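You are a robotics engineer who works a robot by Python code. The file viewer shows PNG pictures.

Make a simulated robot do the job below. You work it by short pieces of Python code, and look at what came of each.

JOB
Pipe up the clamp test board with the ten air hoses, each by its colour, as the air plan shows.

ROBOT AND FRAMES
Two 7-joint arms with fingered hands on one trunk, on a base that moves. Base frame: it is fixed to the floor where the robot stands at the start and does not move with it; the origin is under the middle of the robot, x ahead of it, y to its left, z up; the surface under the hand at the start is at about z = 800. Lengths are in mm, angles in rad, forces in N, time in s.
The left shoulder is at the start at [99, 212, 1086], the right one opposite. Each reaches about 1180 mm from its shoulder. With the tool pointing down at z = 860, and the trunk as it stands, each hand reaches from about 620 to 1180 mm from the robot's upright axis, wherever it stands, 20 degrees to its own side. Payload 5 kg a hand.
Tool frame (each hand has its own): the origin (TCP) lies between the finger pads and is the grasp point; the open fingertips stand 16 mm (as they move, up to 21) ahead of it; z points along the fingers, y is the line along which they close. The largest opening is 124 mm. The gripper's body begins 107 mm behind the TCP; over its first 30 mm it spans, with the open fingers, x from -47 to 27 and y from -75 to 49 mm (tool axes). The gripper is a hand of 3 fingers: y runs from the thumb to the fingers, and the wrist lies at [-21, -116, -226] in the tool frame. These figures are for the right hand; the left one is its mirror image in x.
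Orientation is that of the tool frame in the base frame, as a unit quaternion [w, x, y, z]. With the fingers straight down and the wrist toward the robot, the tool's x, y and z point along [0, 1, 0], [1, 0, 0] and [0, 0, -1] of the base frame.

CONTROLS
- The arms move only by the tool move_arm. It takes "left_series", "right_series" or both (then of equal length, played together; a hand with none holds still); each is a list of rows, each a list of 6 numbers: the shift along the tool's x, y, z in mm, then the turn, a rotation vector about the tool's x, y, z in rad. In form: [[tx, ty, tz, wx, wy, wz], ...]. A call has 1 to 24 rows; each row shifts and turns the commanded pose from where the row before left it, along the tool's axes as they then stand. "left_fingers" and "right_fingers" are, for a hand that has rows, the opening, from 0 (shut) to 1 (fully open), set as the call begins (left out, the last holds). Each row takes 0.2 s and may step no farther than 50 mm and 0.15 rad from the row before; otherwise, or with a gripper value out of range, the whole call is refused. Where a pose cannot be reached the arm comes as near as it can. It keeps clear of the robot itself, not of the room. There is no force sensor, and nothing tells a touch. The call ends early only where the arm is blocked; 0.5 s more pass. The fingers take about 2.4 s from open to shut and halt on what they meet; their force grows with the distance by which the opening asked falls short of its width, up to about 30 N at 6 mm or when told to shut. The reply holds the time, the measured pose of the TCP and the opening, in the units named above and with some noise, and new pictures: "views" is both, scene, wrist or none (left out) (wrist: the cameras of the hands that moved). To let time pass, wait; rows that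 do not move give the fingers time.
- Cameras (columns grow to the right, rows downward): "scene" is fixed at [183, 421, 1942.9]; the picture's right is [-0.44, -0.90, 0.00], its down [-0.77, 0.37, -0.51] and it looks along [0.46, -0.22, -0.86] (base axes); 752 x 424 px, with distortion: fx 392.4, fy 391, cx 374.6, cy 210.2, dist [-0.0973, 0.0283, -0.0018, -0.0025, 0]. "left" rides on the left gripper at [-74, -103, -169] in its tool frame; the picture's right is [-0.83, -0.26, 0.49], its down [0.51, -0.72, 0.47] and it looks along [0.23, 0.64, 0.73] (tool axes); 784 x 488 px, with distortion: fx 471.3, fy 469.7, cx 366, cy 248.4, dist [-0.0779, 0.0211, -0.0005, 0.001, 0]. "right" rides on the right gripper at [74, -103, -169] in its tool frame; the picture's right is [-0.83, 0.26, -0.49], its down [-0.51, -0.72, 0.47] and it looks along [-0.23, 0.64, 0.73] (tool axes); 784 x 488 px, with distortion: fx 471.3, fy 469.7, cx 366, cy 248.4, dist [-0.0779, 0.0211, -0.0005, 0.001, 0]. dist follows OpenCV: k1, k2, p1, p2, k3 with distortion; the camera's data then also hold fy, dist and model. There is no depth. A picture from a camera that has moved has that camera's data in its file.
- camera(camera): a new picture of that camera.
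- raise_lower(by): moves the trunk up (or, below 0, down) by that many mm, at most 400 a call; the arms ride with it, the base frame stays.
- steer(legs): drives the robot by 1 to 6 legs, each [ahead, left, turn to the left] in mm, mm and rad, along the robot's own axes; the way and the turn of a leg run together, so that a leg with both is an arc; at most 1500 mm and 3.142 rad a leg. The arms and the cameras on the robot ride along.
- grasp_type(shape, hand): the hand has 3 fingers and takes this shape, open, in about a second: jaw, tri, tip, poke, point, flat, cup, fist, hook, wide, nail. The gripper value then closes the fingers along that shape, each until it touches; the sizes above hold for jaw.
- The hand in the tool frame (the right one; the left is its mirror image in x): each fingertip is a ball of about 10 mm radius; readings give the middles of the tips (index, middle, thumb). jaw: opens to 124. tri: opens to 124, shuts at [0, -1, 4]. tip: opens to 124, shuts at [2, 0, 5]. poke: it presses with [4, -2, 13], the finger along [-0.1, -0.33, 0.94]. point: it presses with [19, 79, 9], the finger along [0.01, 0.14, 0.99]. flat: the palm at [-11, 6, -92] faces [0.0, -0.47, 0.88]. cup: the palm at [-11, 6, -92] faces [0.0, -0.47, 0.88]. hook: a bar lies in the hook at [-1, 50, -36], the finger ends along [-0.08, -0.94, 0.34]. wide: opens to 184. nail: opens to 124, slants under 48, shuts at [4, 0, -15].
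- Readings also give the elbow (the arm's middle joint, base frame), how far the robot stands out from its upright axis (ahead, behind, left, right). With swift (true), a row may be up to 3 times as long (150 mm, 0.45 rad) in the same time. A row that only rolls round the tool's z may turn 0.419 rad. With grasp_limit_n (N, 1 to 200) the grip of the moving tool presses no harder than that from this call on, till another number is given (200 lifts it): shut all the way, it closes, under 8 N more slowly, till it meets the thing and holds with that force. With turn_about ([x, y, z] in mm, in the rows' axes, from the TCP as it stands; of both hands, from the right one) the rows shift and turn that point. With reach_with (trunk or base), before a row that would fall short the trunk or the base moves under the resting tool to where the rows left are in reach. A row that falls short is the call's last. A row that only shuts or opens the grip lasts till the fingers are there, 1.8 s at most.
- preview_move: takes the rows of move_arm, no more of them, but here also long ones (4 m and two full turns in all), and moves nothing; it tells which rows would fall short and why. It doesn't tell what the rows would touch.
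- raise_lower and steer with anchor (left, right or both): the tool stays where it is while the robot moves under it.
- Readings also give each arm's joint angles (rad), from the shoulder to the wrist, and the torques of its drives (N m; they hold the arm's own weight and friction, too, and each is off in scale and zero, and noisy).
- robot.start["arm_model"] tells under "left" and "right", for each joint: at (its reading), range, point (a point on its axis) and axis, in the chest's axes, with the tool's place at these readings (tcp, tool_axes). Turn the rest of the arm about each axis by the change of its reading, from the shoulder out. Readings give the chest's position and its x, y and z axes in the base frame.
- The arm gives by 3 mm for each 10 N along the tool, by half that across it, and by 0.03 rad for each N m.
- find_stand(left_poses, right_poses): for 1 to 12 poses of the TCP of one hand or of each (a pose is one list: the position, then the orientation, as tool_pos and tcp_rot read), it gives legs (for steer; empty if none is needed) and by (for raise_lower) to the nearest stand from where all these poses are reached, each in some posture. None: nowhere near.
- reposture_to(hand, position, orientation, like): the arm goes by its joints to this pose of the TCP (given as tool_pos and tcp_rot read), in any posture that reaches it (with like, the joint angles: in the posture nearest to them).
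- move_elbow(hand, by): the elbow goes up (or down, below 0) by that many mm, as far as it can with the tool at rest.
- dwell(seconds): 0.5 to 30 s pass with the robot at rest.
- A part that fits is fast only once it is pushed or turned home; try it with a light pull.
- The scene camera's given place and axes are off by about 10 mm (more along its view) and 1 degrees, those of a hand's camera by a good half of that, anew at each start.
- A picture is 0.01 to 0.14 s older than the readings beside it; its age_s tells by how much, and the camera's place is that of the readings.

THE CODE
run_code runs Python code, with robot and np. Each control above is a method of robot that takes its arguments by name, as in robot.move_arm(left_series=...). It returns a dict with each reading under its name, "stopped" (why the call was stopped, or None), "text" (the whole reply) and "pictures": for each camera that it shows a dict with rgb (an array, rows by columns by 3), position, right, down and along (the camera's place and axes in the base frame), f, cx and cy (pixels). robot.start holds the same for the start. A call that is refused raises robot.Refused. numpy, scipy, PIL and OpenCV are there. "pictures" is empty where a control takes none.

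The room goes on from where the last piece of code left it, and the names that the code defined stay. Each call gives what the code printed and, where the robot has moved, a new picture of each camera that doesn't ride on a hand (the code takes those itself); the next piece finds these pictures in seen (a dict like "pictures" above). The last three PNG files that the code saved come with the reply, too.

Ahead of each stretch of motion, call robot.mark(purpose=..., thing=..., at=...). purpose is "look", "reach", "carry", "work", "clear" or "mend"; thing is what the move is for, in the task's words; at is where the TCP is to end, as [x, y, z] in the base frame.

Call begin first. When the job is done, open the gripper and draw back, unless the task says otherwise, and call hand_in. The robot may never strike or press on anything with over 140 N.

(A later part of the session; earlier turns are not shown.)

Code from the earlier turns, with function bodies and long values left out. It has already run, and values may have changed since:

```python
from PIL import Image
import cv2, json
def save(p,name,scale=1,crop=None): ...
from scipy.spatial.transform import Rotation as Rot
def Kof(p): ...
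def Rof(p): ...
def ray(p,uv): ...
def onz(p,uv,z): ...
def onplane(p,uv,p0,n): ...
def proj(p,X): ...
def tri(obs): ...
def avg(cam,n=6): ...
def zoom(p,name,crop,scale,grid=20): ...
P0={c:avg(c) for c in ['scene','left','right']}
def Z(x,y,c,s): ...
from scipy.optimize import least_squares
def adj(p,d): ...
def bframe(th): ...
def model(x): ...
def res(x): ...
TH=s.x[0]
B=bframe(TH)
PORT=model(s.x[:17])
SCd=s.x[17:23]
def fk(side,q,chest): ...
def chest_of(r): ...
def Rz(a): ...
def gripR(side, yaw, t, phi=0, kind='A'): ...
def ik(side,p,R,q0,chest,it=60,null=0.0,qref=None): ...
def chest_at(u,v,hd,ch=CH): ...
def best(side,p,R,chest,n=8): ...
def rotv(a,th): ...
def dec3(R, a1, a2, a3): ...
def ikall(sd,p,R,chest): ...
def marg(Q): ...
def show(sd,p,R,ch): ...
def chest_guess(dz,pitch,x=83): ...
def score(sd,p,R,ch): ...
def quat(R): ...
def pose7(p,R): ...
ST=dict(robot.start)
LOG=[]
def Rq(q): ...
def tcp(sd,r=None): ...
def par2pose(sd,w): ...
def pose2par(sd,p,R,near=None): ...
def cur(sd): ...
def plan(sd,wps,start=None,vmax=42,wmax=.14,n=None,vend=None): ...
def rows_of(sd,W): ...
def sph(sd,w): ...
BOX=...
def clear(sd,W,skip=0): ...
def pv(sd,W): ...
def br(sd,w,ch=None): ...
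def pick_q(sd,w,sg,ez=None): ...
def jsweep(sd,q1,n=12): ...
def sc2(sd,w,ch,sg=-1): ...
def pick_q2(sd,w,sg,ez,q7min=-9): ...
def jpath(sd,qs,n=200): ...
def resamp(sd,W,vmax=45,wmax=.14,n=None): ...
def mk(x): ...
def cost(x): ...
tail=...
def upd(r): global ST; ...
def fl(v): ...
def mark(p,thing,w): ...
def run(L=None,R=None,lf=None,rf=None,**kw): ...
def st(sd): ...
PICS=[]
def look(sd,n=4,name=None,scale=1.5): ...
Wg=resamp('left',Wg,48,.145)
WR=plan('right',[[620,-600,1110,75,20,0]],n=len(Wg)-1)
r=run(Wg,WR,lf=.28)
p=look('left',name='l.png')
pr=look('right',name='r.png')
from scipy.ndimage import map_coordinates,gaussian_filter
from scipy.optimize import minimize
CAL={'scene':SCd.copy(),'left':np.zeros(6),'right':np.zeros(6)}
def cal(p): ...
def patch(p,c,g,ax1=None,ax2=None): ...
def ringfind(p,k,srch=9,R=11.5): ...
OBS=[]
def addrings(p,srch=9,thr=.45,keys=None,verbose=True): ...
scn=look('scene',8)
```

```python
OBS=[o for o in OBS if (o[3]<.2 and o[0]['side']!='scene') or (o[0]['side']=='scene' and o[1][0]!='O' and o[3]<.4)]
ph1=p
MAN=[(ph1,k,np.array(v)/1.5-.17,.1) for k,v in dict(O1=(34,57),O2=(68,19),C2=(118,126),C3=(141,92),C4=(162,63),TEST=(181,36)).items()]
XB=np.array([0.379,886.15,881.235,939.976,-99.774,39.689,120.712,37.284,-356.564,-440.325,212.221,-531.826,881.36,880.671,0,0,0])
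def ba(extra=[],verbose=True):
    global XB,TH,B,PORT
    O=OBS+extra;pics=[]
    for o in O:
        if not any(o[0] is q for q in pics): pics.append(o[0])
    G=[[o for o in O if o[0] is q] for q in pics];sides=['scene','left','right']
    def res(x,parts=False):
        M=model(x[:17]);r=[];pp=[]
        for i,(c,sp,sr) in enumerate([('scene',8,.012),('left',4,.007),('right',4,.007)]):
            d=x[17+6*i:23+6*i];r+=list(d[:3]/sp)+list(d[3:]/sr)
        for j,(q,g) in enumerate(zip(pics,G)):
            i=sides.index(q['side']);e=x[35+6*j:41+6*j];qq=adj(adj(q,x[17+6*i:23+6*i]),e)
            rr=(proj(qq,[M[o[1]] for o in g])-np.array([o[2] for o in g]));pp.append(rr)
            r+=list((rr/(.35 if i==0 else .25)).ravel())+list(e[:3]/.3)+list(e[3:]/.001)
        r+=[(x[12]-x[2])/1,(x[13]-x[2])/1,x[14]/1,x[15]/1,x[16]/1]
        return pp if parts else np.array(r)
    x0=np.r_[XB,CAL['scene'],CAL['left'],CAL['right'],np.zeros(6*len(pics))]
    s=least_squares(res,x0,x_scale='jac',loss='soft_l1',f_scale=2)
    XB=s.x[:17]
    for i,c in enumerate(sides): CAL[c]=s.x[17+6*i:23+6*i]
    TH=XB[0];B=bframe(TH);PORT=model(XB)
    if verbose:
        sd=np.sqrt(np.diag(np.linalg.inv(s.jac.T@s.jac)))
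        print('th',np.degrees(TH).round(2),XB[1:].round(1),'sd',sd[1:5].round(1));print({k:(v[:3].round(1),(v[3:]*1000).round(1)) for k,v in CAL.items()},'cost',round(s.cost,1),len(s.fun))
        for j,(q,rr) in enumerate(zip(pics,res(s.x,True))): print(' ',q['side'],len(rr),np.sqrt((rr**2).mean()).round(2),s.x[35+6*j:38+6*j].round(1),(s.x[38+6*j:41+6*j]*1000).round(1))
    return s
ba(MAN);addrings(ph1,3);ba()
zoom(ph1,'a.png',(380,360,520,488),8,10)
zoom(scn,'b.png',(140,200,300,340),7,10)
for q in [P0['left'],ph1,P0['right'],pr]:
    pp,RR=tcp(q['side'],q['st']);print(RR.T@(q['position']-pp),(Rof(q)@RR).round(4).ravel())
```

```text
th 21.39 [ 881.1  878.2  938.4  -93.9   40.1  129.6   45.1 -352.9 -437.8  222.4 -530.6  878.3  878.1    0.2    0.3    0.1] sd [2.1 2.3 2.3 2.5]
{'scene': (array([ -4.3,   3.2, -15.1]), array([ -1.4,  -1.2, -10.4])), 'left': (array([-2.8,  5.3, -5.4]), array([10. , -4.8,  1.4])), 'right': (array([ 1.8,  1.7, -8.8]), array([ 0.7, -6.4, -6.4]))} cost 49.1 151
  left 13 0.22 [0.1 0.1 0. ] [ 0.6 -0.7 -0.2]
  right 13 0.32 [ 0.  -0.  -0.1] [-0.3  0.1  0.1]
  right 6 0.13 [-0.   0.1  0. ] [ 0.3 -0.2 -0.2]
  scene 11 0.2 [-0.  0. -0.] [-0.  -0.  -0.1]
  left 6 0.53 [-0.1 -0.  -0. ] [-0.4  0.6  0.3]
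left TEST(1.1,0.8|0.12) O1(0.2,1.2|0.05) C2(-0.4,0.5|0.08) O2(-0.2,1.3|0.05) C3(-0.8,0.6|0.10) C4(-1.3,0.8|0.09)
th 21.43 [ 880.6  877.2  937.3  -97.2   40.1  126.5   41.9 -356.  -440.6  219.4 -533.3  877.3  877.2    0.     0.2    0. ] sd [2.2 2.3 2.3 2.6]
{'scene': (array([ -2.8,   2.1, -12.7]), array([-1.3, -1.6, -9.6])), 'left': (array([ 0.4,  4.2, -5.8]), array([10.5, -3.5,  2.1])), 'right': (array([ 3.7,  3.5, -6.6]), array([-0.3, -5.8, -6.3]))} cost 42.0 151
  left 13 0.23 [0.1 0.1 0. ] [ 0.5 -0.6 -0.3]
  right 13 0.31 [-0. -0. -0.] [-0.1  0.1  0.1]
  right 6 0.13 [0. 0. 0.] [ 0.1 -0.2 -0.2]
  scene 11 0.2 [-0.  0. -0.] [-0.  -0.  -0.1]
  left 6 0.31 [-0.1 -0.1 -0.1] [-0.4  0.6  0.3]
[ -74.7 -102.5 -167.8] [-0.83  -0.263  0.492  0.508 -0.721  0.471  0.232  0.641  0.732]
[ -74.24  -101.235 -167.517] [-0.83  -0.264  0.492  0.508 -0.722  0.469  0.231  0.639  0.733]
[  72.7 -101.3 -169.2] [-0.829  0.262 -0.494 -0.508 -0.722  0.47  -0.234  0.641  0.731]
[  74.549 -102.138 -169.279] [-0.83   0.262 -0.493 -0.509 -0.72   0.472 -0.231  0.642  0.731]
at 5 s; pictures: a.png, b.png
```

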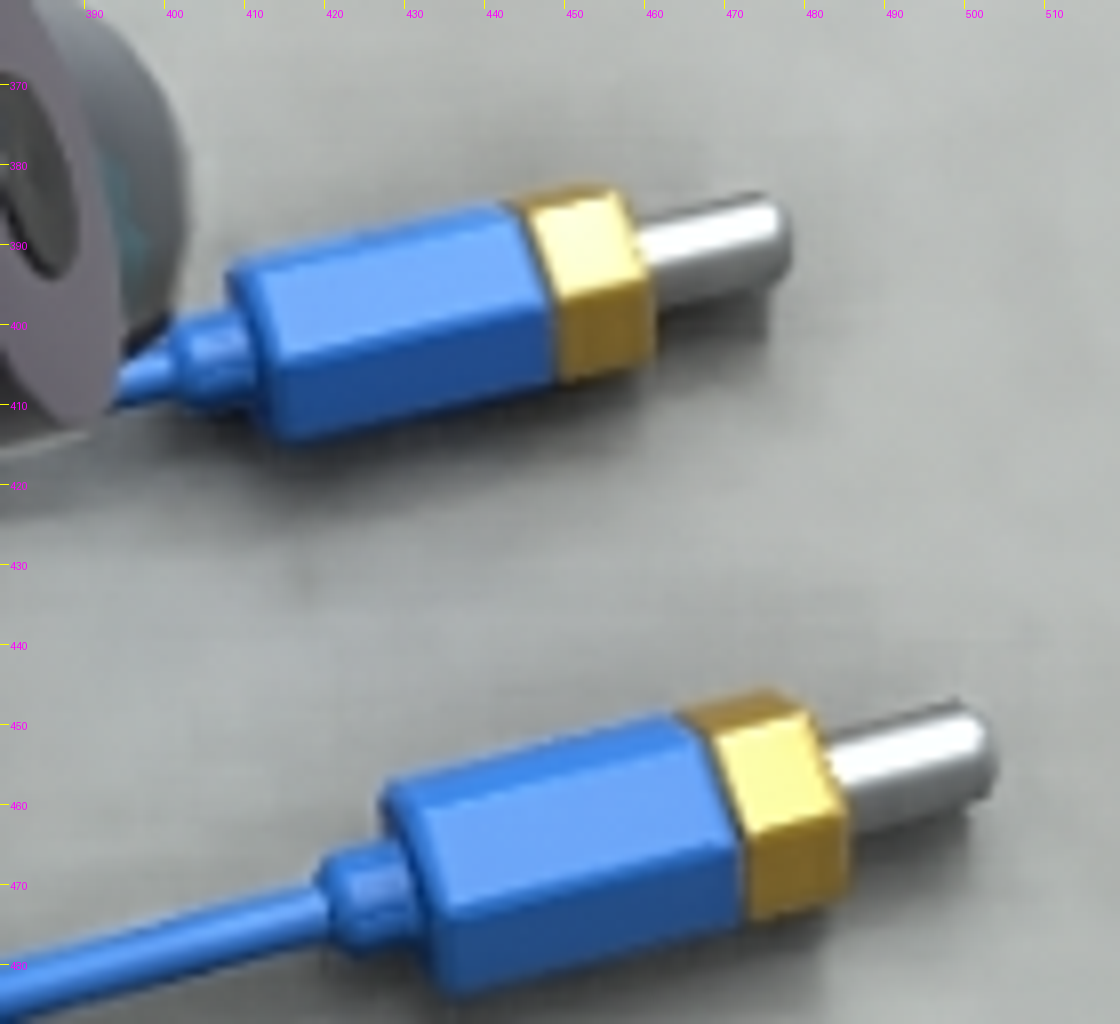

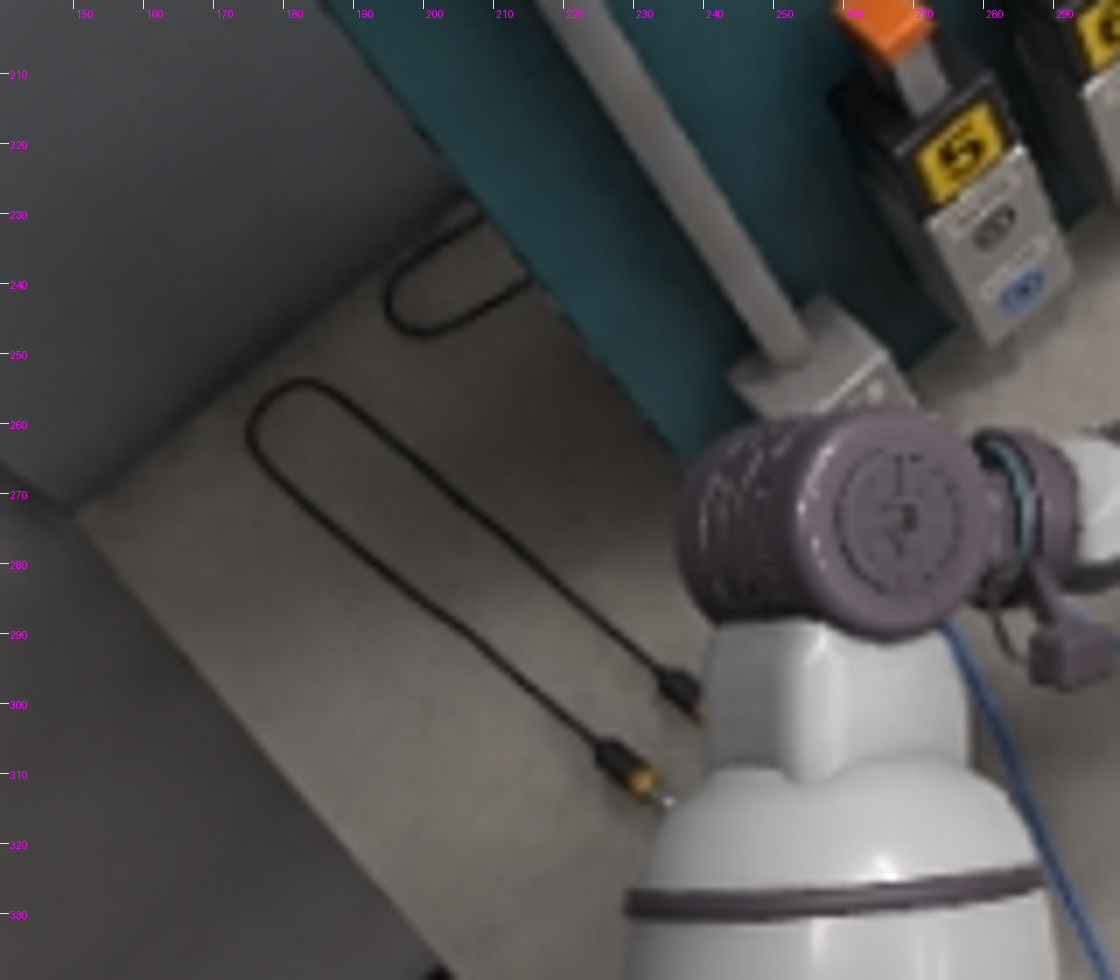

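```python
mark('reach','blue hose, first plug (valve 4 to clamp 6)',[650,130,1050])
r=upd(robot.raise_lower(by=150));st('left');st('right');print(r['chest position'],r['chest axes'],r['stands out'],r['trunk travel left (down, up)'])
p=look('left',name='l.png');addrings(p,5);pr=look('right');addrings(pr,5);ba()
for k in ['C6','C4']: print(br('left',np.r_[B.T@PORT[k]-[20,0,0],0,30,0]))
print(br('left',[650,130,900,-168,30,0]))
```

```text
left [ 649.3  131.4 1047.7 -167.8   30.1   -0.1] open 32.1 tips [[-1.1, 27.8, 5.4], [13.5, -3.7, -57.2], [0.5, -28.0, 3.9]] 
  q [0.979, 1.098, -0.161, 1.84, 1.986, -1.648, -0.251] elbow [ 427.  514. 1047.] tq [30.12, 19.9, 12.96, 4.27, 1.66, 0.32, 0.37] t 7.4
right [ 624.4 -598.2 1258.8   75.3   20.     0. ] open 123.9 tips [[9.4, 71.1, 3.8], [-16.2, 71.9, 5.1], [0.4, -72.1, 2.9]] 
  q [1.716, 0.815, -0.461, 1.574, 1.276, -1.676, 0.496] elbow [ 178. -658. 1142.] tq [40.29, 9.56, 13.22, 5.25, 0.75, 2.12, 0.04] t 7.4
[55.5, 0.9, 1240.7] [[0.8834, -0.0001, -0.4686], [0.0, 1.0, -0.0001], [0.4686, 0.0001, 0.8834]] [898.0, 261.0, 725.0, 641.0] [-425.0, 138.0]
left GAUGE(0.1,0.3|0.27) C5(-3.5,0.5|0.04) O7(-1.4,0.6|0.23) C8(5.7,-0.0|0.44) O8(-1.4,0.3|0.44)
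right TEST(-0.9,1.0|0.03) GAUGE(-0.8,1.6|0.02) C3(-2.5,1.0|0.12) C4(-2.9,0.8|0.04) O4(-2.2,0.4|0.06) C7(-1.3,1.1|0.04) O7(-0.8,0.9|0.05) C8(-1.1,1.3|0.04) O8(-0.6,0.9|0.06)
th 21.29 [ 883.9  878.7  938.7  -95.5   40.2  129.4   44.3 -355.5 -440.5  222.5 -533.4  878.7  878.9    0.    -0.     0.1] sd [1.8 2.2 2.1 2.1]
{'scene': (array([ -3.6,   1.9, -18.7]), array([ -2.8,  -1. , -12.6])), 'left': (array([-5. ,  2.8, -5.6]), array([ 9.1, -6.7,  0.5])), 'right': (array([ 4.5,  1.9, -8.1]), array([-1.5, -9.2, -8.4]))} cost 77.7 191
  left 13 0.25 [0.1 0.1 0. ] [ 0.4 -0.6 -0.2]
  right 13 0.31 [-0.  -0.1 -0.1] [-0.1  0.7 -0.6]
  right 6 0.17 [ 0.1  0.1 -0. ] [ 0.6 -0.1 -0.2]
  scene 11 0.21 [-0.  0. -0.] [-0.  -0.  -0.1]
  left 6 0.3 [-0.1  0.1 -0.2] [0.1 0.5 0.6]
  left 5 0.78 [ 0.  -0.2  0.1] [-0.3 -0.  -0.3]
  right 9 0.27 [-0.  -0.   0.2] [-0.5 -0.8  0.6]
 | 0.02 [ 1.8  0.8 -1.6  1.7  0.7 -1.9  3. ] ez 1108..1358 | 0.33 [ 2.2  0.7 -2.1  1.7 -2.1  1.7  0.1] ez 1108..1358
 | none | 0.34 [ 2.2  0.2 -2.2  1.2 -1.8  1.7  0.1] ez 1131..1337
 | 0.73 [ 1.1  1.3 -0.7  1.8  2.1 -1.3 -0.6] ez 934..1279 | 0.61 [ 2.1  1.4 -1.9  1.8 -0.8  1.   2.4] ez 934..1279
at 7 s; pictures: scene, l.png
```

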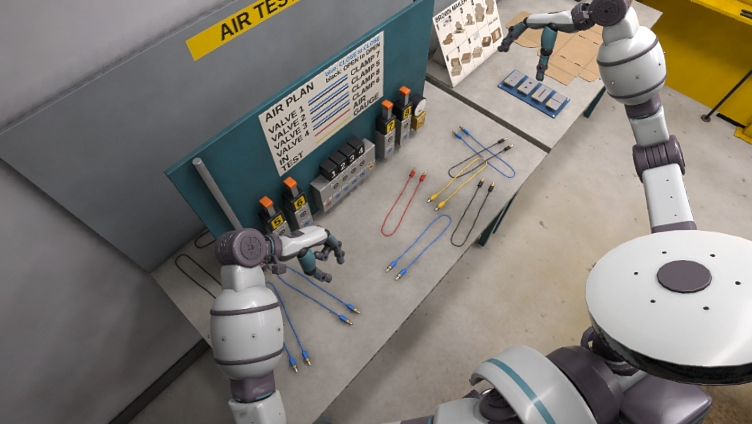

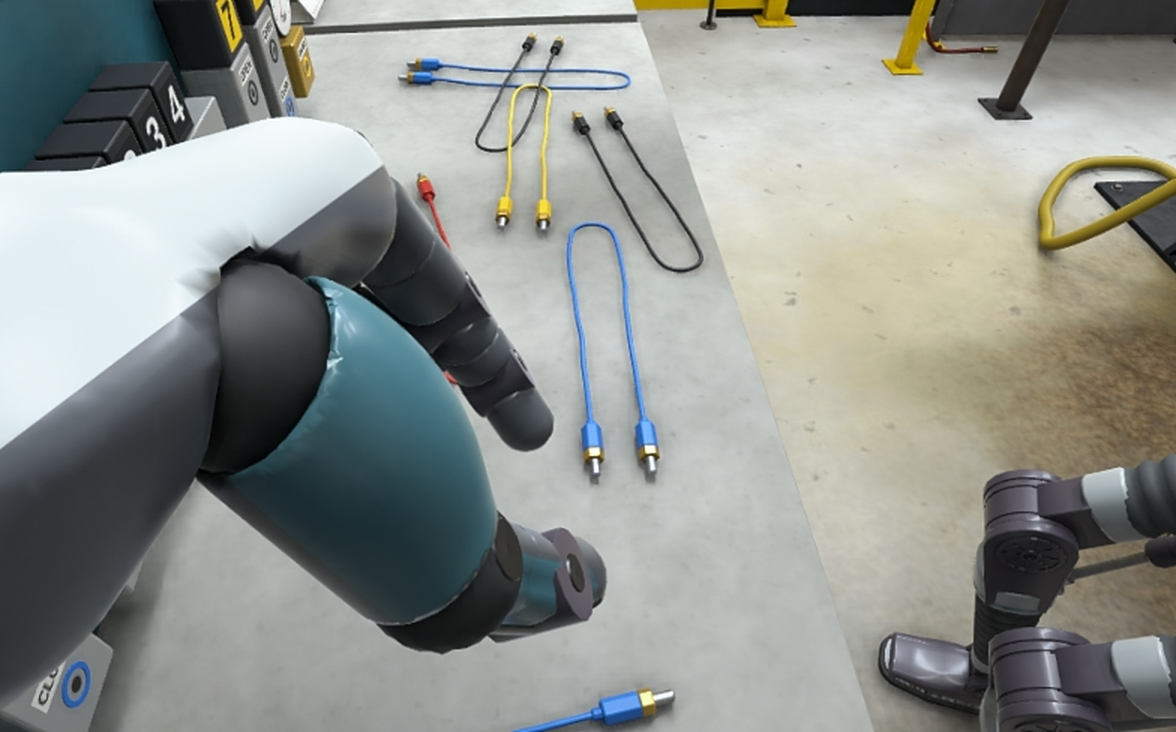

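```python
OBS=[o for o in OBS if o[3]<.2 or o[0]['side']=='scene'];ba()
q0=np.array(ST['left_joint angles']);wh=np.array([650,130,890,-168,30,0.])
qe=pick_q2('left',wh,1,1200);print(qe)
def seg(a,b,n=10): return jpath('left',[a,b],n)
def dev(W):
    a,b=W[0,:3],W[-1,:3];t=np.clip((W[:,:3]-a)@(b-a)/((b-a)@(b-a)),0,1);return np.linalg.norm(W[:,:3]-a-t[:,None]*(b-a),axis=1).max()
def cost(x):
    W1,Q1=seg(q0,x);W2,Q2=seg(x,qe);W=np.vstack([W1,W2[1:]]);Q=np.vstack([Q1,Q2[1:]])
    Rs=Rot.from_matrix([par2pose('left',w)[1] for w in W]);dr=(Rs[:-1].inv()*Rs[1:]).magnitude();dp=np.linalg.norm(np.diff(W[:,:3],axis=0),axis=1)
    pen=[max(0,110-clear('left',[w])[0])/10 for w in W[1:-2]]
    return np.r_[dp/40,dr/.14,np.diff(Q,axis=0).ravel()/.3,pen,np.clip(.2-marg(Q),0,None)*20,max(0,dev(W1)-100)/20,max(0,dev(W2)-100)/20,max(0,.3-x[5])*30]
x0=(q0+qe)/2;x0[3]=2.25;x0[5]=.3
s=least_squares(cost,x0,max_nfev=30);qm=s.x;print(qm)
for a,b in [(q0,qm),(qm,qe)]:
    W,Q=seg(a,b,7);print(W.round(),dev(W),clear('left',W),[(B.T@fk('left',q,chest_of(ST))[2][3]).round() for q in Q[::3]])
```

```text
th 21.26 [ 883.   878.1  938.1  -95.6   40.3  129.3   44.2 -355.7 -440.7  222.3 -533.5  878.1  878.3    0.1    0.     0.1] sd [2.  2.2 2.2 2.2]
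{'scene': (array([ -3.2,   1.8, -18.5]), array([ -2.4,  -1.6, -12.9])), 'left': (array([-4.3,  3.3, -5.4]), array([ 8. , -7.8, -0.2])), 'right': (array([ 5.1,  2.8, -7.9]), array([-0.7, -9. , -8.6]))} cost 56.7 183
  left 13 0.24 [0.1 0.1 0. ] [ 0.6 -0.4 -0.1]
  right 13 0.31 [-0.  -0.  -0.1] [-0.1  0.7 -0.5]
  right 6 0.17 [ 0.1  0.1 -0. ] [ 0.6 -0.  -0.2]
  scene 11 0.2 [-0.  0. -0.] [-0.  -0.  -0.1]
  left 6 0.3 [-0.1  0.1 -0.1] [0.3 0.5 0.6]
  left 1 0.07 [-0.  -0.2  0.1] [-0.8 -0.2 -0.5]
  right 9 0.26 [-0.  -0.   0.2] [-0.5 -0.9  0.6]
[ 1.771  1.358 -1.57   1.777 -0.852  1.082  2.44 ]
[ 1.375  1.228 -0.866  2.25   0.567  0.3    1.094]
[[ 648.  135. 1048. -168.   30.   -0.]
 [ 707.   72. 1043. -149.   23.   -4.]
 [ 760.   18. 1064. -136.   19.  -15.]
 [ 784.  -33. 1113. -129.   20.  -31.]
 [ 763.  -80. 1174. -128.   25.  -47.]
 [ 692. -118. 1228. -135.   31.  -62.]
 [ 582. -134. 1254. -154.   29.  -72.]] 174.38795307189264 (np.float64(71.0), 'row', 3, 'sph', 3, 'box', 3) [array([ 426.,  517., 1051.]), array([ 447.,  518., 1092.]), array([ 454.,  525., 1132.])]
[[ 582. -134. 1254. -154.   29.  -72.]
 [ 593. -123. 1215. -164.   23.  -68.]
 [ 603. -103. 1161. -171.   21.  -61.]
 [ 612.  -71. 1096. -174.   22.  -50.]
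 [ 624.  -23. 1024. -174.   25.  -35.]
 [ 637.   44.  953. -172.   28.  -19.]
 [ 650.  130.  890. -168.   30.   -0.]] 45.27048348665509 (np.float64(73.6), 'row', 6, 'sph', 1, 'box', 0) [array([ 454.,  525., 1132.]), array([ 449.,  537., 1166.]), array([ 434.,  553., 1193.])]
at 7 s; pictures: none, as the robot has not moved
```

```python
def clr(sd,w,skip=0):
    c,r=sph(sd,w);return min((np.linalg.norm(np.maximum(np.maximum(np.array(lo)-c,c-np.array(hi)),0),axis=1)-r)[skip:].min() for lo,hi in BOX)
def cost1(x):
    W1,Q1=seg(q0,x,8);W2,Q2=seg(x,qe,8);W=np.vstack([W1,W2[1:]]);Q=np.vstack([Q1,Q2[1:]])
    Rs=Rot.from_matrix([par2pose('left',w)[1] for w in W]);dr=(Rs[:-1].inv()*Rs[1:]).magnitude();dp=np.linalg.norm(np.diff(W[:,:3],axis=0),axis=1)
    return dp.sum()/100+dr.sum()*2+.3*np.abs(np.diff(Q,axis=0)).sum()+sum(max(0,80-clr('left',w))/10 for w in W[1:-1])+np.clip(.2-marg(Q),0,None).sum()*20+max(0,dev(W1)-130)/20+max(0,dev(W2)-130)/20+max(0,.25-x[5])*30
s=minimize(cost1,[1.7,1.5,-1.6,2.1,.2,.3,1.5],method='Nelder-Mead',options=dict(maxfev=900,adaptive=True));qm=s.x;print(qm,s.fun)
for a,b in [(q0,qm),(qm,qe)]:
    W,Q=seg(a,b,7);print(W.round(),dev(W),clear('left',W),[(B.T@fk('left',q,chest_of(ST))[2][3]).round() for q in Q[::3]])
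```

```text
[ 0.979  1.761 -1.045  2.248  0.905  0.25   0.68 ] 13.210845502045322
[[ 648.  135. 1048. -168.   30.   -0.]
 [ 688.  111. 1006. -151.   23.    2.]
 [ 723.  105.  972. -139.   16.   -2.]
 [ 741.  107.  951. -132.   11.  -10.]
 [ 734.  109.  943. -131.   10.  -19.]
 [ 696.  109.  945. -133.   12.  -27.]
 [ 627.  111.  956. -136.   19.  -34.]] 113.34908241334917 (np.float64(82.3), 'row', 3, 'sph', 5, 'box', 2) [array([ 426.,  517., 1051.]), array([ 379.,  586., 1168.]), array([ 306.,  619., 1293.])]
[[ 627.  111.  956. -136.   19.  -34.]
 [ 638.   94.  977. -139.   23.  -40.]
 [ 633.   80.  984. -145.   27.  -42.]
 [ 623.   74.  974. -154.   29.  -39.]
 [ 617.   79.  949. -162.   30.  -31.]
 [ 624.   98.  918. -167.   31.  -17.]
 [ 650.  130.  890. -168.   30.   -0.]] 42.32897841227306 (np.float64(73.6), 'row', 6, 'sph', 1, 'box', 0) [array([ 306.,  619., 1293.]), array([ 353.,  604., 1213.]), array([ 434.,  553., 1193.])]
at 7 s; pictures: none, as the robot has not moved
```

```python
def repo(sd,w,q):
    p_,R_=par2pose(sd,w);r=upd(robot.reposture_to(hand=sd,position=fl(p_),orientation=quat(R_),like=[float(x) for x in q]));st(sd);return r
wm=seg(q0,qm,2)[0][-1]
mark('reach','blue hose, first plug (valve 4 to clamp 6)',[640,130,875])
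r=repo('left',wm,qm)
if ST['left_joint angles'][5]>0:
    p=look('left',name='l0.png')
    r=repo('left',[640,130,875,-168,30,0],qe)
    p=look('left',name='l.png')
    print(robot.preview_move(left_series=rows_of('left',np.vstack([cur('left'),tail])))['text'])
```

```text
left [ 626.3  111.4  956.  -136.6   18.5  -33.8] open 32.3 tips [[-1.1, 27.8, 5.4], [13.5, -3.7, -57.2], [0.5, -28.0, 3.9]] 
  q [0.977, 1.766, -1.045, 2.25, 0.909, 0.253, 0.674] elbow [ 304.  620. 1294.] tq [15.54, 20.93, 10.85, 2.44, 1.43, 0.91, -0.17] t 11.1
left [ 640.5  129.2  874.8 -168.    29.8    0.3] open 32.3 tips [[-1.1, 27.8, 5.4], [13.5, -3.7, -57.2], [0.5, -28.0, 3.9]] 
  q [1.677, 1.365, -1.499, 1.796, -0.878, 1.065, 2.442] elbow [ 428.  557. 1186.] tq [29.12, 9.68, 14.53, 1.88, 1.5, -0.25, 0.36] t 14.5
every row is in reach
left fingertips at the last pose, as now bent (base frame): [[879.0, 137.0, 879.0], [850.0, 93.0, 926.0], [898.0, 85.0, 879.0]]
at 15 s; pictures: scene, l0.png, l.png
```

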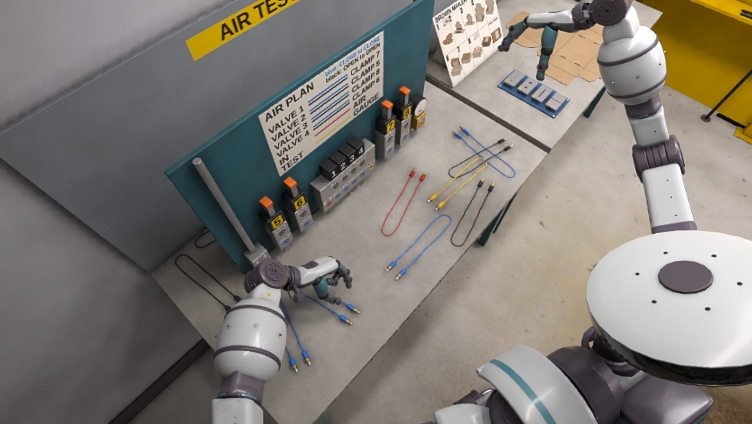

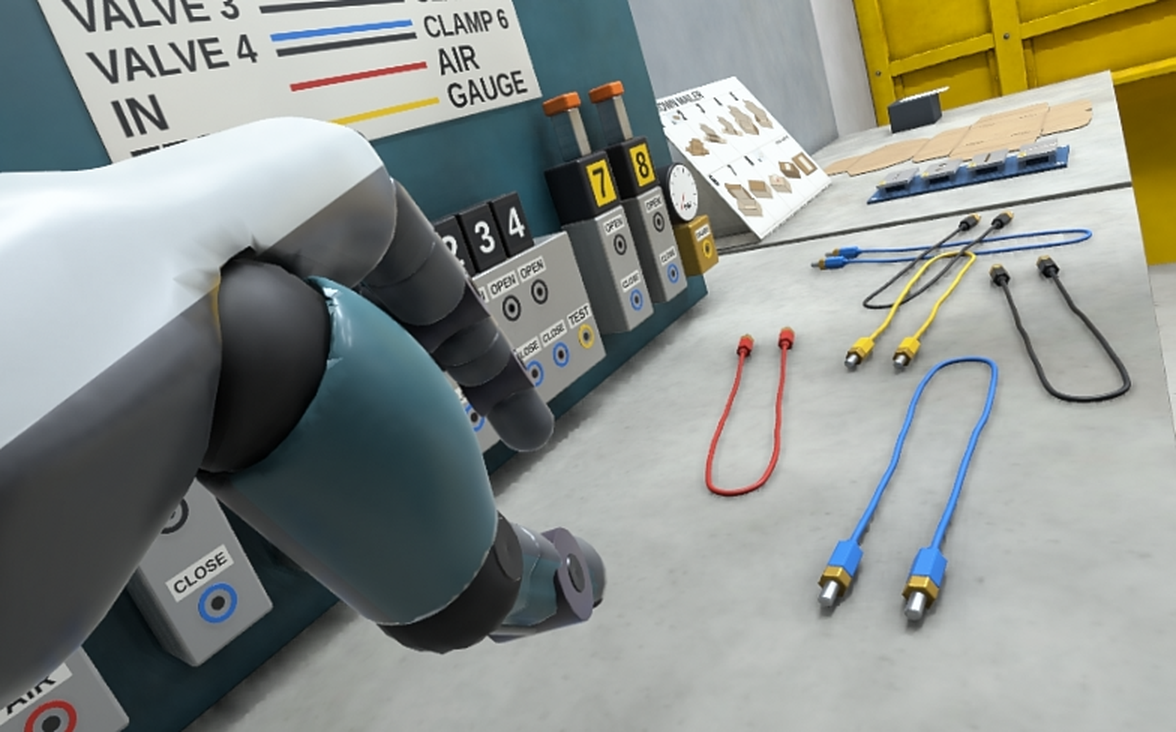

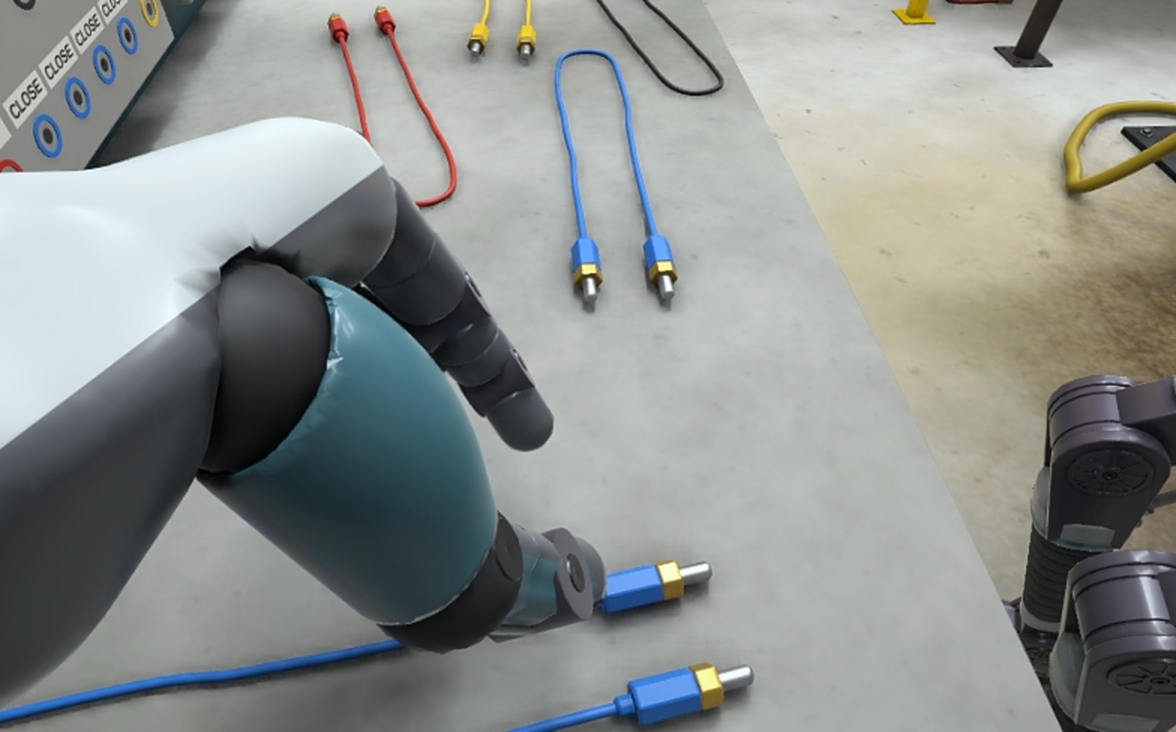

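```python
pA,pB,pC=PICS[-2],PICS[-1],[q for q in PICS if q['side']=='left'][1]
addrings(pA,4,.15);addrings(pB,4,.15);ba()
DIM=np.array([8.1,24.,8.,12.,3.]) # corner radius, body, collar, stem length, stem radius
def plugR(yaw,pitch,roll): return B@Rot.from_euler('ZYX',[yaw,-pitch,roll],degrees=True).as_matrix()
def plug_edges(C,R,cam,dim=None):
    # returns list of (kind,idx,param) samples visible from cam
    Rr_,Lb,Lc,Ls,rs=DIM if dim is None else dim;c=R.T@(cam-C);E=[]
    nrm=[np.array([0,np.cos(a),np.sin(a)]) for a in np.radians(30+60*np.arange(6))]
    cosv=[(c-n*Rr_*.866+[15,0,0])@n/np.linalg.norm(c) for n in nrm];vis=[v>0 for v in cosv]
    for i in range(6):
        a,b=cosv[i],cosv[i-1]
        sil=(a>0)!=(b>0)
        if (sil and min(abs(a),abs(b))>0) or min(a,b)>.22:
            for s in np.arange(.08,.97,.075): E.append(('L',i,s))
        if vis[i] and a>.25:
            for s in (.25,.5,.75):
                E.append(('M',i,s));E.append(('R',i,s));E.append(('F',i,s))
    for sg in (-1,1):
        for s in np.arange(.25,.86,.1): E.append(('S',sg,s))
    for s in (-.7,-.35,0,.35,.7): E.append(('T',0,s))
    return E
def edge_pts(E,C,R,cam,dim=None):
    Rr_,Lb,Lc,Ls,rs=DIM if dim is None else dim;c=R.T@(cam-C);P_=[];T=[]
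    cp=np.array([0,c[1],c[2]]);cp/=np.linalg.norm(cp);sdv=np.cross([1,0,0],cp);ex=np.array([1.,0,0])
    V=[np.array([0,np.cos(a),np.sin(a)])*Rr_ for a in np.radians(60*np.arange(7))]
    for k,i,s in E:
        if k=='L': P_.append(V[i]-ex*s*(Lb+Lc));T.append(ex)
        elif k in 'MRF': P_.append(V[i]+(V[i+1]-V[i])*s-ex*{'M':Lc,'R':Lb+Lc,'F':0}[k]);T.append((V[i+1]-V[i])/Rr_)
        elif k=='S': P_.append(sdv*i*rs+ex*s*Ls);T.append(ex)
        else:
            w=1 if c[0]<Ls else -1;P_.append(ex*Ls+rs*(sdv*np.sin(s)+w*cp*np.cos(s)));T.append(sdv*np.cos(s)-w*cp*np.sin(s))
    return C+np.array(P_)@R.T,np.array(T)@R.T
def edge_meas(q,E,C,R,rng_,dim=None,mask=None):
    X,T=edge_pts(E,C,R,q['position'],dim);u=proj(q,X);t=proj(q,X+T*.5)-u;t/=np.linalg.norm(t,axis=1)[:,None];n=np.c_[-t[:,1],t[:,0]]
    if 'g' not in q: q['g']=np.sqrt(gaussian_filter(q['rgb'].astype(np.float32),(.5,.5,0))+10)
    o=np.arange(-rng_-.5,rng_+.51,.25);S_=u[:,None]+o[None,:,None]*n[:,None]
    v=sum(np.stack([map_coordinates(q['g'][...,j],[S_[...,1]+t[:,1:2]*dd,S_[...,0]+t[:,0:1]*dd],order=1,mode='nearest') for j in range(3)],-1) for dd in(-1,0,1))/3
    g=np.linalg.norm(v[:,4:]-v[:,:-4],axis=2);o=o[2:-2]
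    gw=g*np.exp(-(o/(rng_*1.0))**2/2);i=gw.argmax(1);gm=g[np.arange(len(g)),i]
    w=np.clip(g-.6*gm[:,None],0,None)*(np.abs(o[None]-o[i][:,None])<1.3);off=(w*o).sum(1)/(w.sum(1)+1e-9)
    ok=(gm>.35)&(u[:,0]>2)&(u[:,0]<781)&(u[:,1]>2)&(u[:,1]<485)
    if mask is not None: ok&=~mask[np.clip(u[:,1].round().astype(int),0,487),np.clip(u[:,0].round().astype(int),0,783)]
    return u+off[:,None]*n,n,ok
def fitplug(ps,x0,sig,masks=None,freedim=False,its=(4,3,2,1.5,1.5)):
    # x = u,v,z of the collar front (board frame), yaw,pitch,roll
    qs=[cal(p) for p in ps];x=np.r_[x0,DIM];x00=x.copy();sig=np.r_[sig,np.full(5,2 if freedim else 1e-3)]
    for rg in its:
        M=[]
        for j,q in enumerate(qs):
            C=B@x[:3];R=plugR(*x[3:6]);E=plug_edges(C,R,q['position'],x[6:]);M.append((q,E)+edge_meas(q,E,C,R,rg,x[6:],masks[j] if masks else None))
        nf=11 if freedim else 6
        def res(y):
            y=np.r_[y,x[nf:]];C=B@y[:3];R=plugR(*y[3:6])
            return np.r_[np.concatenate([(((proj(q,edge_pts(E,C,R,q['position'],y[6:])[0])-m)*n).sum(1)*ok)/.5 for q,E,m,n,ok in M]),((y-x00)/sig)[:nf]]
        s=least_squares(res,x[:nf],loss='cauchy',f_scale=max(1,rg*.6),max_nfev=6,x_scale='jac');x[:nf]=s.x
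    r=res(x[:nf])[:-nf];ok=np.concatenate([m[4] for m in M])
    return (x if freedim else x[:6]),(round(float(np.median(np.abs(r[ok]))*.5),2),int((np.abs(r[ok])<1.5).sum()),len(ok))
def drawplug(p,xs,name=None,sc=8,half=(60,45),dim=None,extra=None):
    q=cal(p);c=proj(q,B@xs[0][:3]-plugR(*xs[0][3:6])[:,0]*8)[0];x0=int(np.clip(c[0]-half[0],0,q['rgb'].shape[1]-2*half[0]));y0=int(np.clip(c[1]-half[1],0,q['rgb'].shape[0]-2*half[1]))
    im=cv2.resize(np.ascontiguousarray(q['rgb'][y0:y0+2*half[1],x0:x0+2*half[0]]),None,fx=sc,fy=sc,interpolation=cv2.INTER_CUBIC)
    im=(255*(im/255.)**.75).astype(np.uint8)
    for x in xs:
        C=B@x[:3];R=plugR(*x[3:6]);E=plug_edges(C,R,q['position'],dim)
        for u in proj(q,edge_pts(E,C,R,q['position'],dim)[0]): cv2.circle(im,tuple(((u-[x0,y0]+.5)*sc).round().astype(int).tolist()),2,(255,0,255),-1)
    if extra is not None:
        for u in proj(q,extra): cv2.circle(im,tuple(((u-[x0,y0]+.5)*sc).round().astype(int).tolist()),2,(0,255,0),-1)
    if name: Image.fromarray(im).save(name)
    return im
def init2(p,tipuv,rearuv,z=808):
    a=B.T@onz(cal(p),tipuv,z);b=B.T@onz(cal(p),rearuv,z);d=(a-b)/np.linalg.norm(a-b)
    return np.r_[(a+b)/2+d*((DIM[1]+DIM[2]-DIM[3])/2),np.degrees(np.arctan2(d[1],d[0])),0,0]
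ims=[];FT={}
for nm,pp,t_,r_ in [('a',ph1,(476,389),(411,403)),('b',ph1,(501,454),(432,470)),('a',pB,(472,381),(401,395)),('b',pB,(500,450),(421,468)),('a',pC,(449,463),(400,474)),('b',P0['left'],(776,475),(724,447))]:
    x,ql=fitplug([pp],init2(pp,t_,r_),[9,9,.01,9,.3,1],freedim=True);print(nm,x.round(1),ql);FT.setdefault(nm,[]).append((pp,x));ims.append(drawplug(pp,[x],sc=5,dim=x[6:]))
Image.fromarray(np.vstack([np.hstack(ims[i:i+2]) for i in(0,2,4)])).save('a.png')
for nm in FT:
    X,e=tri([(cal(pp),proj(cal(pp),B@x[:3])[0]) for pp,x in FT[nm]]);print(nm,B.T@X,np.array(e))
```

```text
left TEST(0.2,0.2|0.05) GAUGE(2.6,0.9|0.06) C3(-2.0,0.1|0.13) O3(-1.9,0.1|0.03) C4(-2.2,0.2|0.03) O4(-2.1,0.1|0.03) C5(-2.6,-0.4|0.02) C7(-0.3,0.4|0.05) O7(-0.0,0.3|0.04) C8(0.7,0.6|0.06) O8(0.9,0.4|0.08)
left C1(-0.2,-0.4|0.07) C2(-0.6,-0.4|0.08) C3(-0.8,-0.3|0.09) C4(-1.1,-0.2|0.07)
th 21.16 [ 879.8  875.   934.8  -92.1   40.1  131.8   47.1 -351.4 -436.2  224.5 -528.8  875.   875.3   -0.    -0.3   -0. ] sd [1.3 1.1 1.1 1.4]
{'scene': (array([ -3.9,   3.4, -14.8]), array([  0.1,  -2.8, -13.5])), 'left': (array([-0.7,  7.2, -3.4]), array([ 6.9, -6.6, -1.1])), 'right': (array([ 0.2,  6.9, -7.6]), array([  0.4, -10.6, -10.3]))} cost 68.0 225
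  left 13 0.24 [0.1 0.2 0. ] [ 1.  -0.6 -0.2]
  right 13 0.31 [-0.  -0.1 -0.1] [-0.6  0.6 -0.7]
  right 6 0.21 [ 0.1  0.2 -0.1] [ 0.8  0.1 -0.2]
  scene 11 0.21 [-0.  0. -0.] [ 0.  -0.  -0.1]
  left 6 0.32 [-0.2  0.1 -0.2] [0.7 0.6 0.7]
  left 1 0.1 [-0.1 -0.3  0.1] [-1.3  0.  -0.8]
  right 9 0.28 [-0.   0.   0.2] [-0.2 -0.9  0.7]
  left 11 0.19 [ 0.1 -0.1  0.1] [-0.5  0.1  0.3]
  left 4 0.12 [ 0.   0.1 -0. ] [ 0.1 -0.3 -0.1]
a [ 585.5  131.1  808.  -170.4    0.1    0.     6.9   23.5    8.1    6.4    2.1] (0.55, 51, 73)
b [ 578.1  170.4  808.  -171.3    0.     0.     8.1   24.     8.    12.     3. ] (1.11, 22, 85)
a [ 585.7  132.5  808.  -171.3    0.1   -0.4    7.3   21.6    9.6   10.9    2.9] (0.2, 56, 73)
b [ 579.   171.7  808.  -171.6    0.2   -0.8    7.3   22.7    8.6   12.6    2.9] (0.45, 58, 85)
a [ 586.3  133.1  808.  -171.2   -0.1   -0.3    7.2   21.4    7.4   13.8    0. ] (0.18, 88, 94)
b [ 580.3  170.5  808.  -168.9   -0.     0.2    7.3   21.9    7.7   12.3    1.5] (0.18, 89, 94)
a [587.371 135.255 815.92 ] [0.754 0.685 0.076]
b [580.167 172.31  813.867] [0.63  1.052 0.835]
at 15 s; pictures: a.png
```

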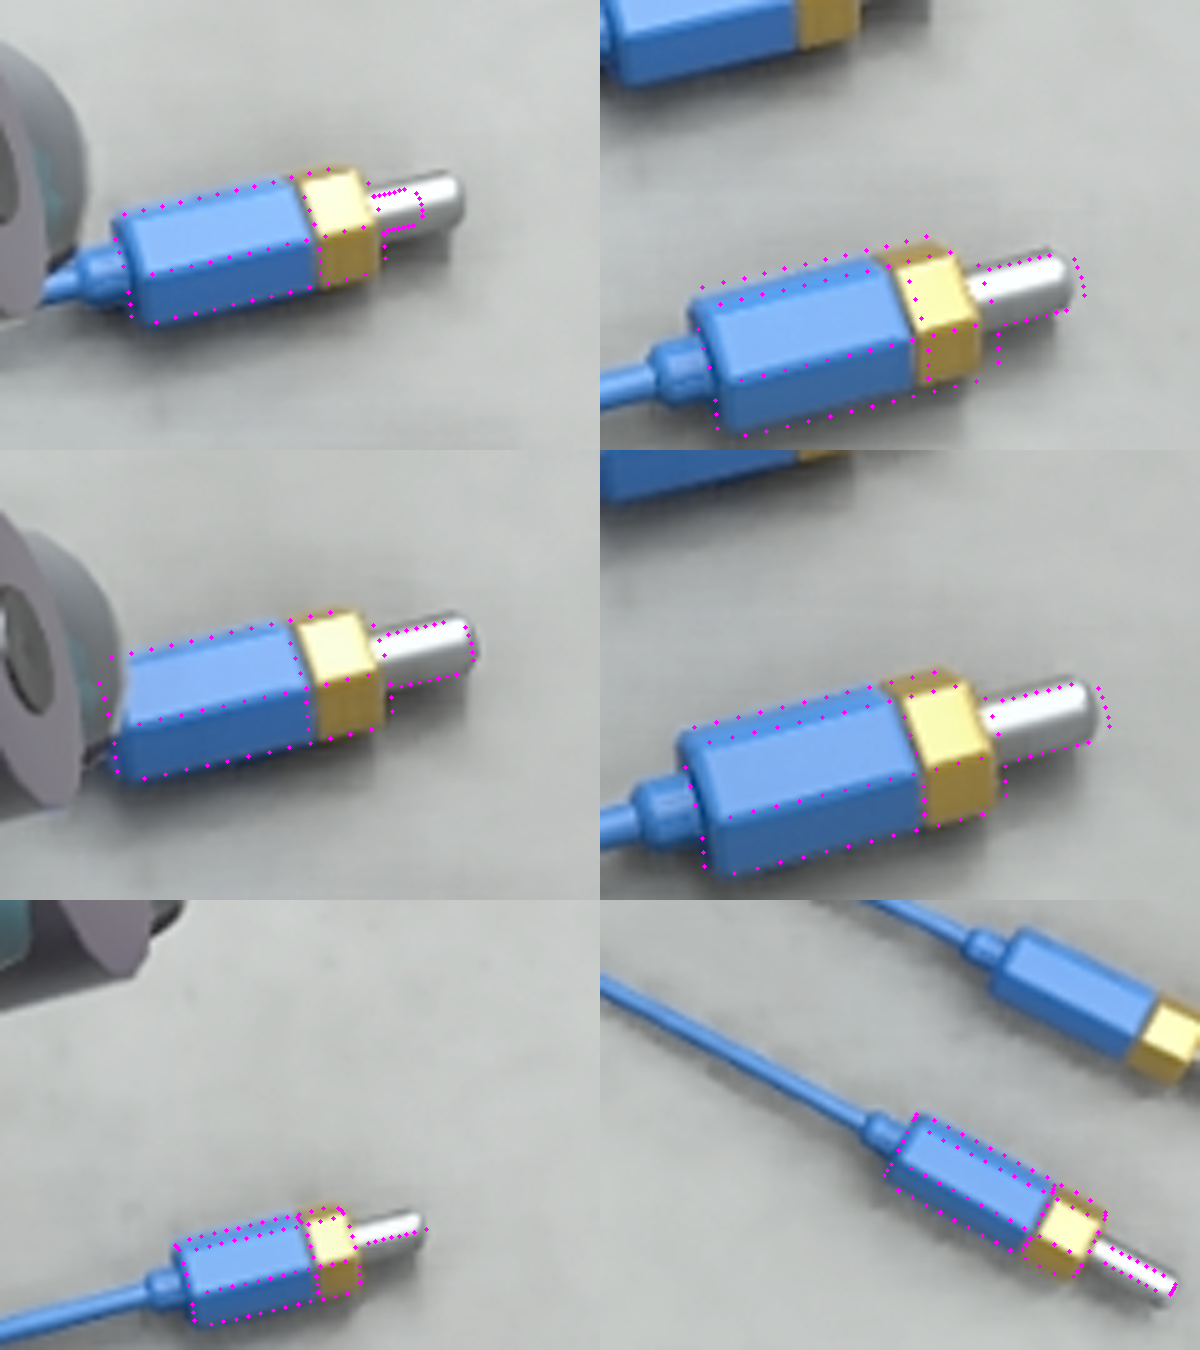

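```python
DIM=np.array([7.45,22.,7.,12.,3.])
def fitplug(ps,x0,sig,masks=None,freedim=False,its=(5,4,3,2,2,1.5,1.5),nostem=False):
    qs=[cal(p) for p in ps];x=np.r_[x0,DIM].astype(float);x00=x.copy();sig=np.r_[sig,np.full(5,.5)];nf=11 if freedim else 6
    for rg in its:
        M=[]
        for j,q in enumerate(qs):
            C=B@x[:3];R=plugR(*x[3:6]);E=plug_edges(C,R,q['position'],x[6:])
            if nostem: E=[e for e in E if e[0] not in 'ST']
            M.append((q,E)+edge_meas(q,E,C,R,rg,x[6:],masks[j] if masks else None))
        def res(y):
            C=B@y[:3];R=plugR(*y[3:6])
            return np.concatenate([(((proj(q,edge_pts(E,C,R,q['position'],y[6:])[0])-m)*n).sum(1)*ok) for q,E,m,n,ok in M])
        r0=res(x);J=np.array([(res(x+np.eye(11)[i]*.05)-r0)/.05 for i in range(nf)]).T;dx=np.zeros(nf)
        for k in range(8):
            r=r0+J@dx;w=1/(1+(r/(max(.4,rg*.3)))**2)/.4**2
            dx=np.linalg.solve(J.T@(J*w[:,None])+np.diag(sig[:nf]**-2.),-J.T@(w*r0)-((x-x00)/sig**2)[:nf])
        x[:nf]+=dx
    r=res(x);ok=np.concatenate([m[4] for m in M])
    return (x if freedim else x[:6]),(round(float(np.median(np.abs(r[ok]))),2),int((np.abs(r[ok])<.75).sum()),len(ok))
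ims=[];PO=[]
L2=[('b1a',ph1,(476,389),(411,403)),('b1b',ph1,(501,454),(432,470)),('b1a',pB,(472,381),(401,395)),('b1b',pB,(500,450),(421,468)),('b1a',pC,(449,463),(400,474)),('b1b',P0['left'],(776,475),(724,447))]
for nm,pp,t_,r_ in L2:
    x,ql=fitplug([pp],init2(pp,t_,r_,806.5),[9,9,.01,9,.3,1]);print(nm,x.round(1),ql,fitplug([pp],x,[9,9,.01,9,.3,1],freedim=True,its=(1.5,1.5,1.5))[0][6:].round(1));ims.append(drawplug(pp,[x],sc=5));PO.append((pp,nm,x))
Image.fromarray(np.vstack([np.hstack(ims[i:i+2]) for i in(0,2,4)])).save('a.png')
ims=[]
for nm,pp,t_,r_ in [('b3a',ph1,(402,212),(399,182)),('b3b',ph1,(450,212),(444,181)),('b3a',pB,(393,197),(389,164)),('b3b',pB,(444,195),(437,163)),('b3a',pC,(396,314),(394,284)),('b3b',pC,(434,314),(430,284)),('b3a',pA,(551,400),(567,367)),('b3b',pA,(609,409),(621,373))]:
    x,ql=fitplug([pp],init2(pp,t_,r_,806.5),[9,9,.01,9,.3,1]);print(nm,x.round(1),ql);ims.append(drawplug(pp,[x],sc=6,half=(28,35)));PO.append((pp,nm,x))
Image.fromarray(np.vstack([np.hstack(ims[i:i+4]) for i in(0,4)])).save('b.png')
```

```text
b1a [ 586.1  131.   806.5 -171.4    0.1   -1.2] (0.22, 65, 73) [ 7.3 22.   7.5 12.1  2.9]
b1b [ 579.6  170.4  806.5 -171.5    0.2   -1.1] (0.33, 71, 85) [ 7.3 22.2  7.3 12.3  2.9]
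b1a [ 586.4  132.   806.5 -171.4    0.1   -1.4] (0.22, 59, 73) [ 7.4 21.9  7.4 12.2  2.9]
b1b [ 580.   171.4  806.5 -171.3    0.2   -2.1] (0.32, 62, 73) [ 7.4 22.3  7.4 12.2  2.8]
b1a [ 585.9  132.5  806.5 -170.5    0.1   -0.4] (0.24, 82, 85) [ 7.2 21.6  7.5 12.4  1.9]
b1b [ 580.2  170.7  806.5 -170.4   -0.    -0.7] (0.24, 70, 94) [ 7.3 22.   7.7 12.3  1.6]
b3a [603.9 -35.2 806.5  89.1  -0.   -0.9] (0.21, 74, 85)
b3b [563.9 -35.  806.5  89.4  -0.1  -0.7] (0.16, 66, 73)
b3a [604.1 -34.7 806.5  88.9  -0.   -0.7] (0.16, 78, 85)
b3b [564.1 -34.3 806.5  89.2  -0.1  -0.8] (0.18, 65, 73)
b3a [603.7 -33.8 806.5  89.5   0.   -0.4] (0.16, 80, 94)
b3b [563.9 -33.5 806.5  89.1   0.   -0.5] (0.22, 73, 94)
b3a [604.2 -32.4 806.5  89.4  -0.1  -1.3] (0.33, 64, 73)
b3b [564.4 -31.8 806.5  89.4  -0.   -0.4] (0.28, 61, 73)
at 15 s; pictures: a.png, b.png
```

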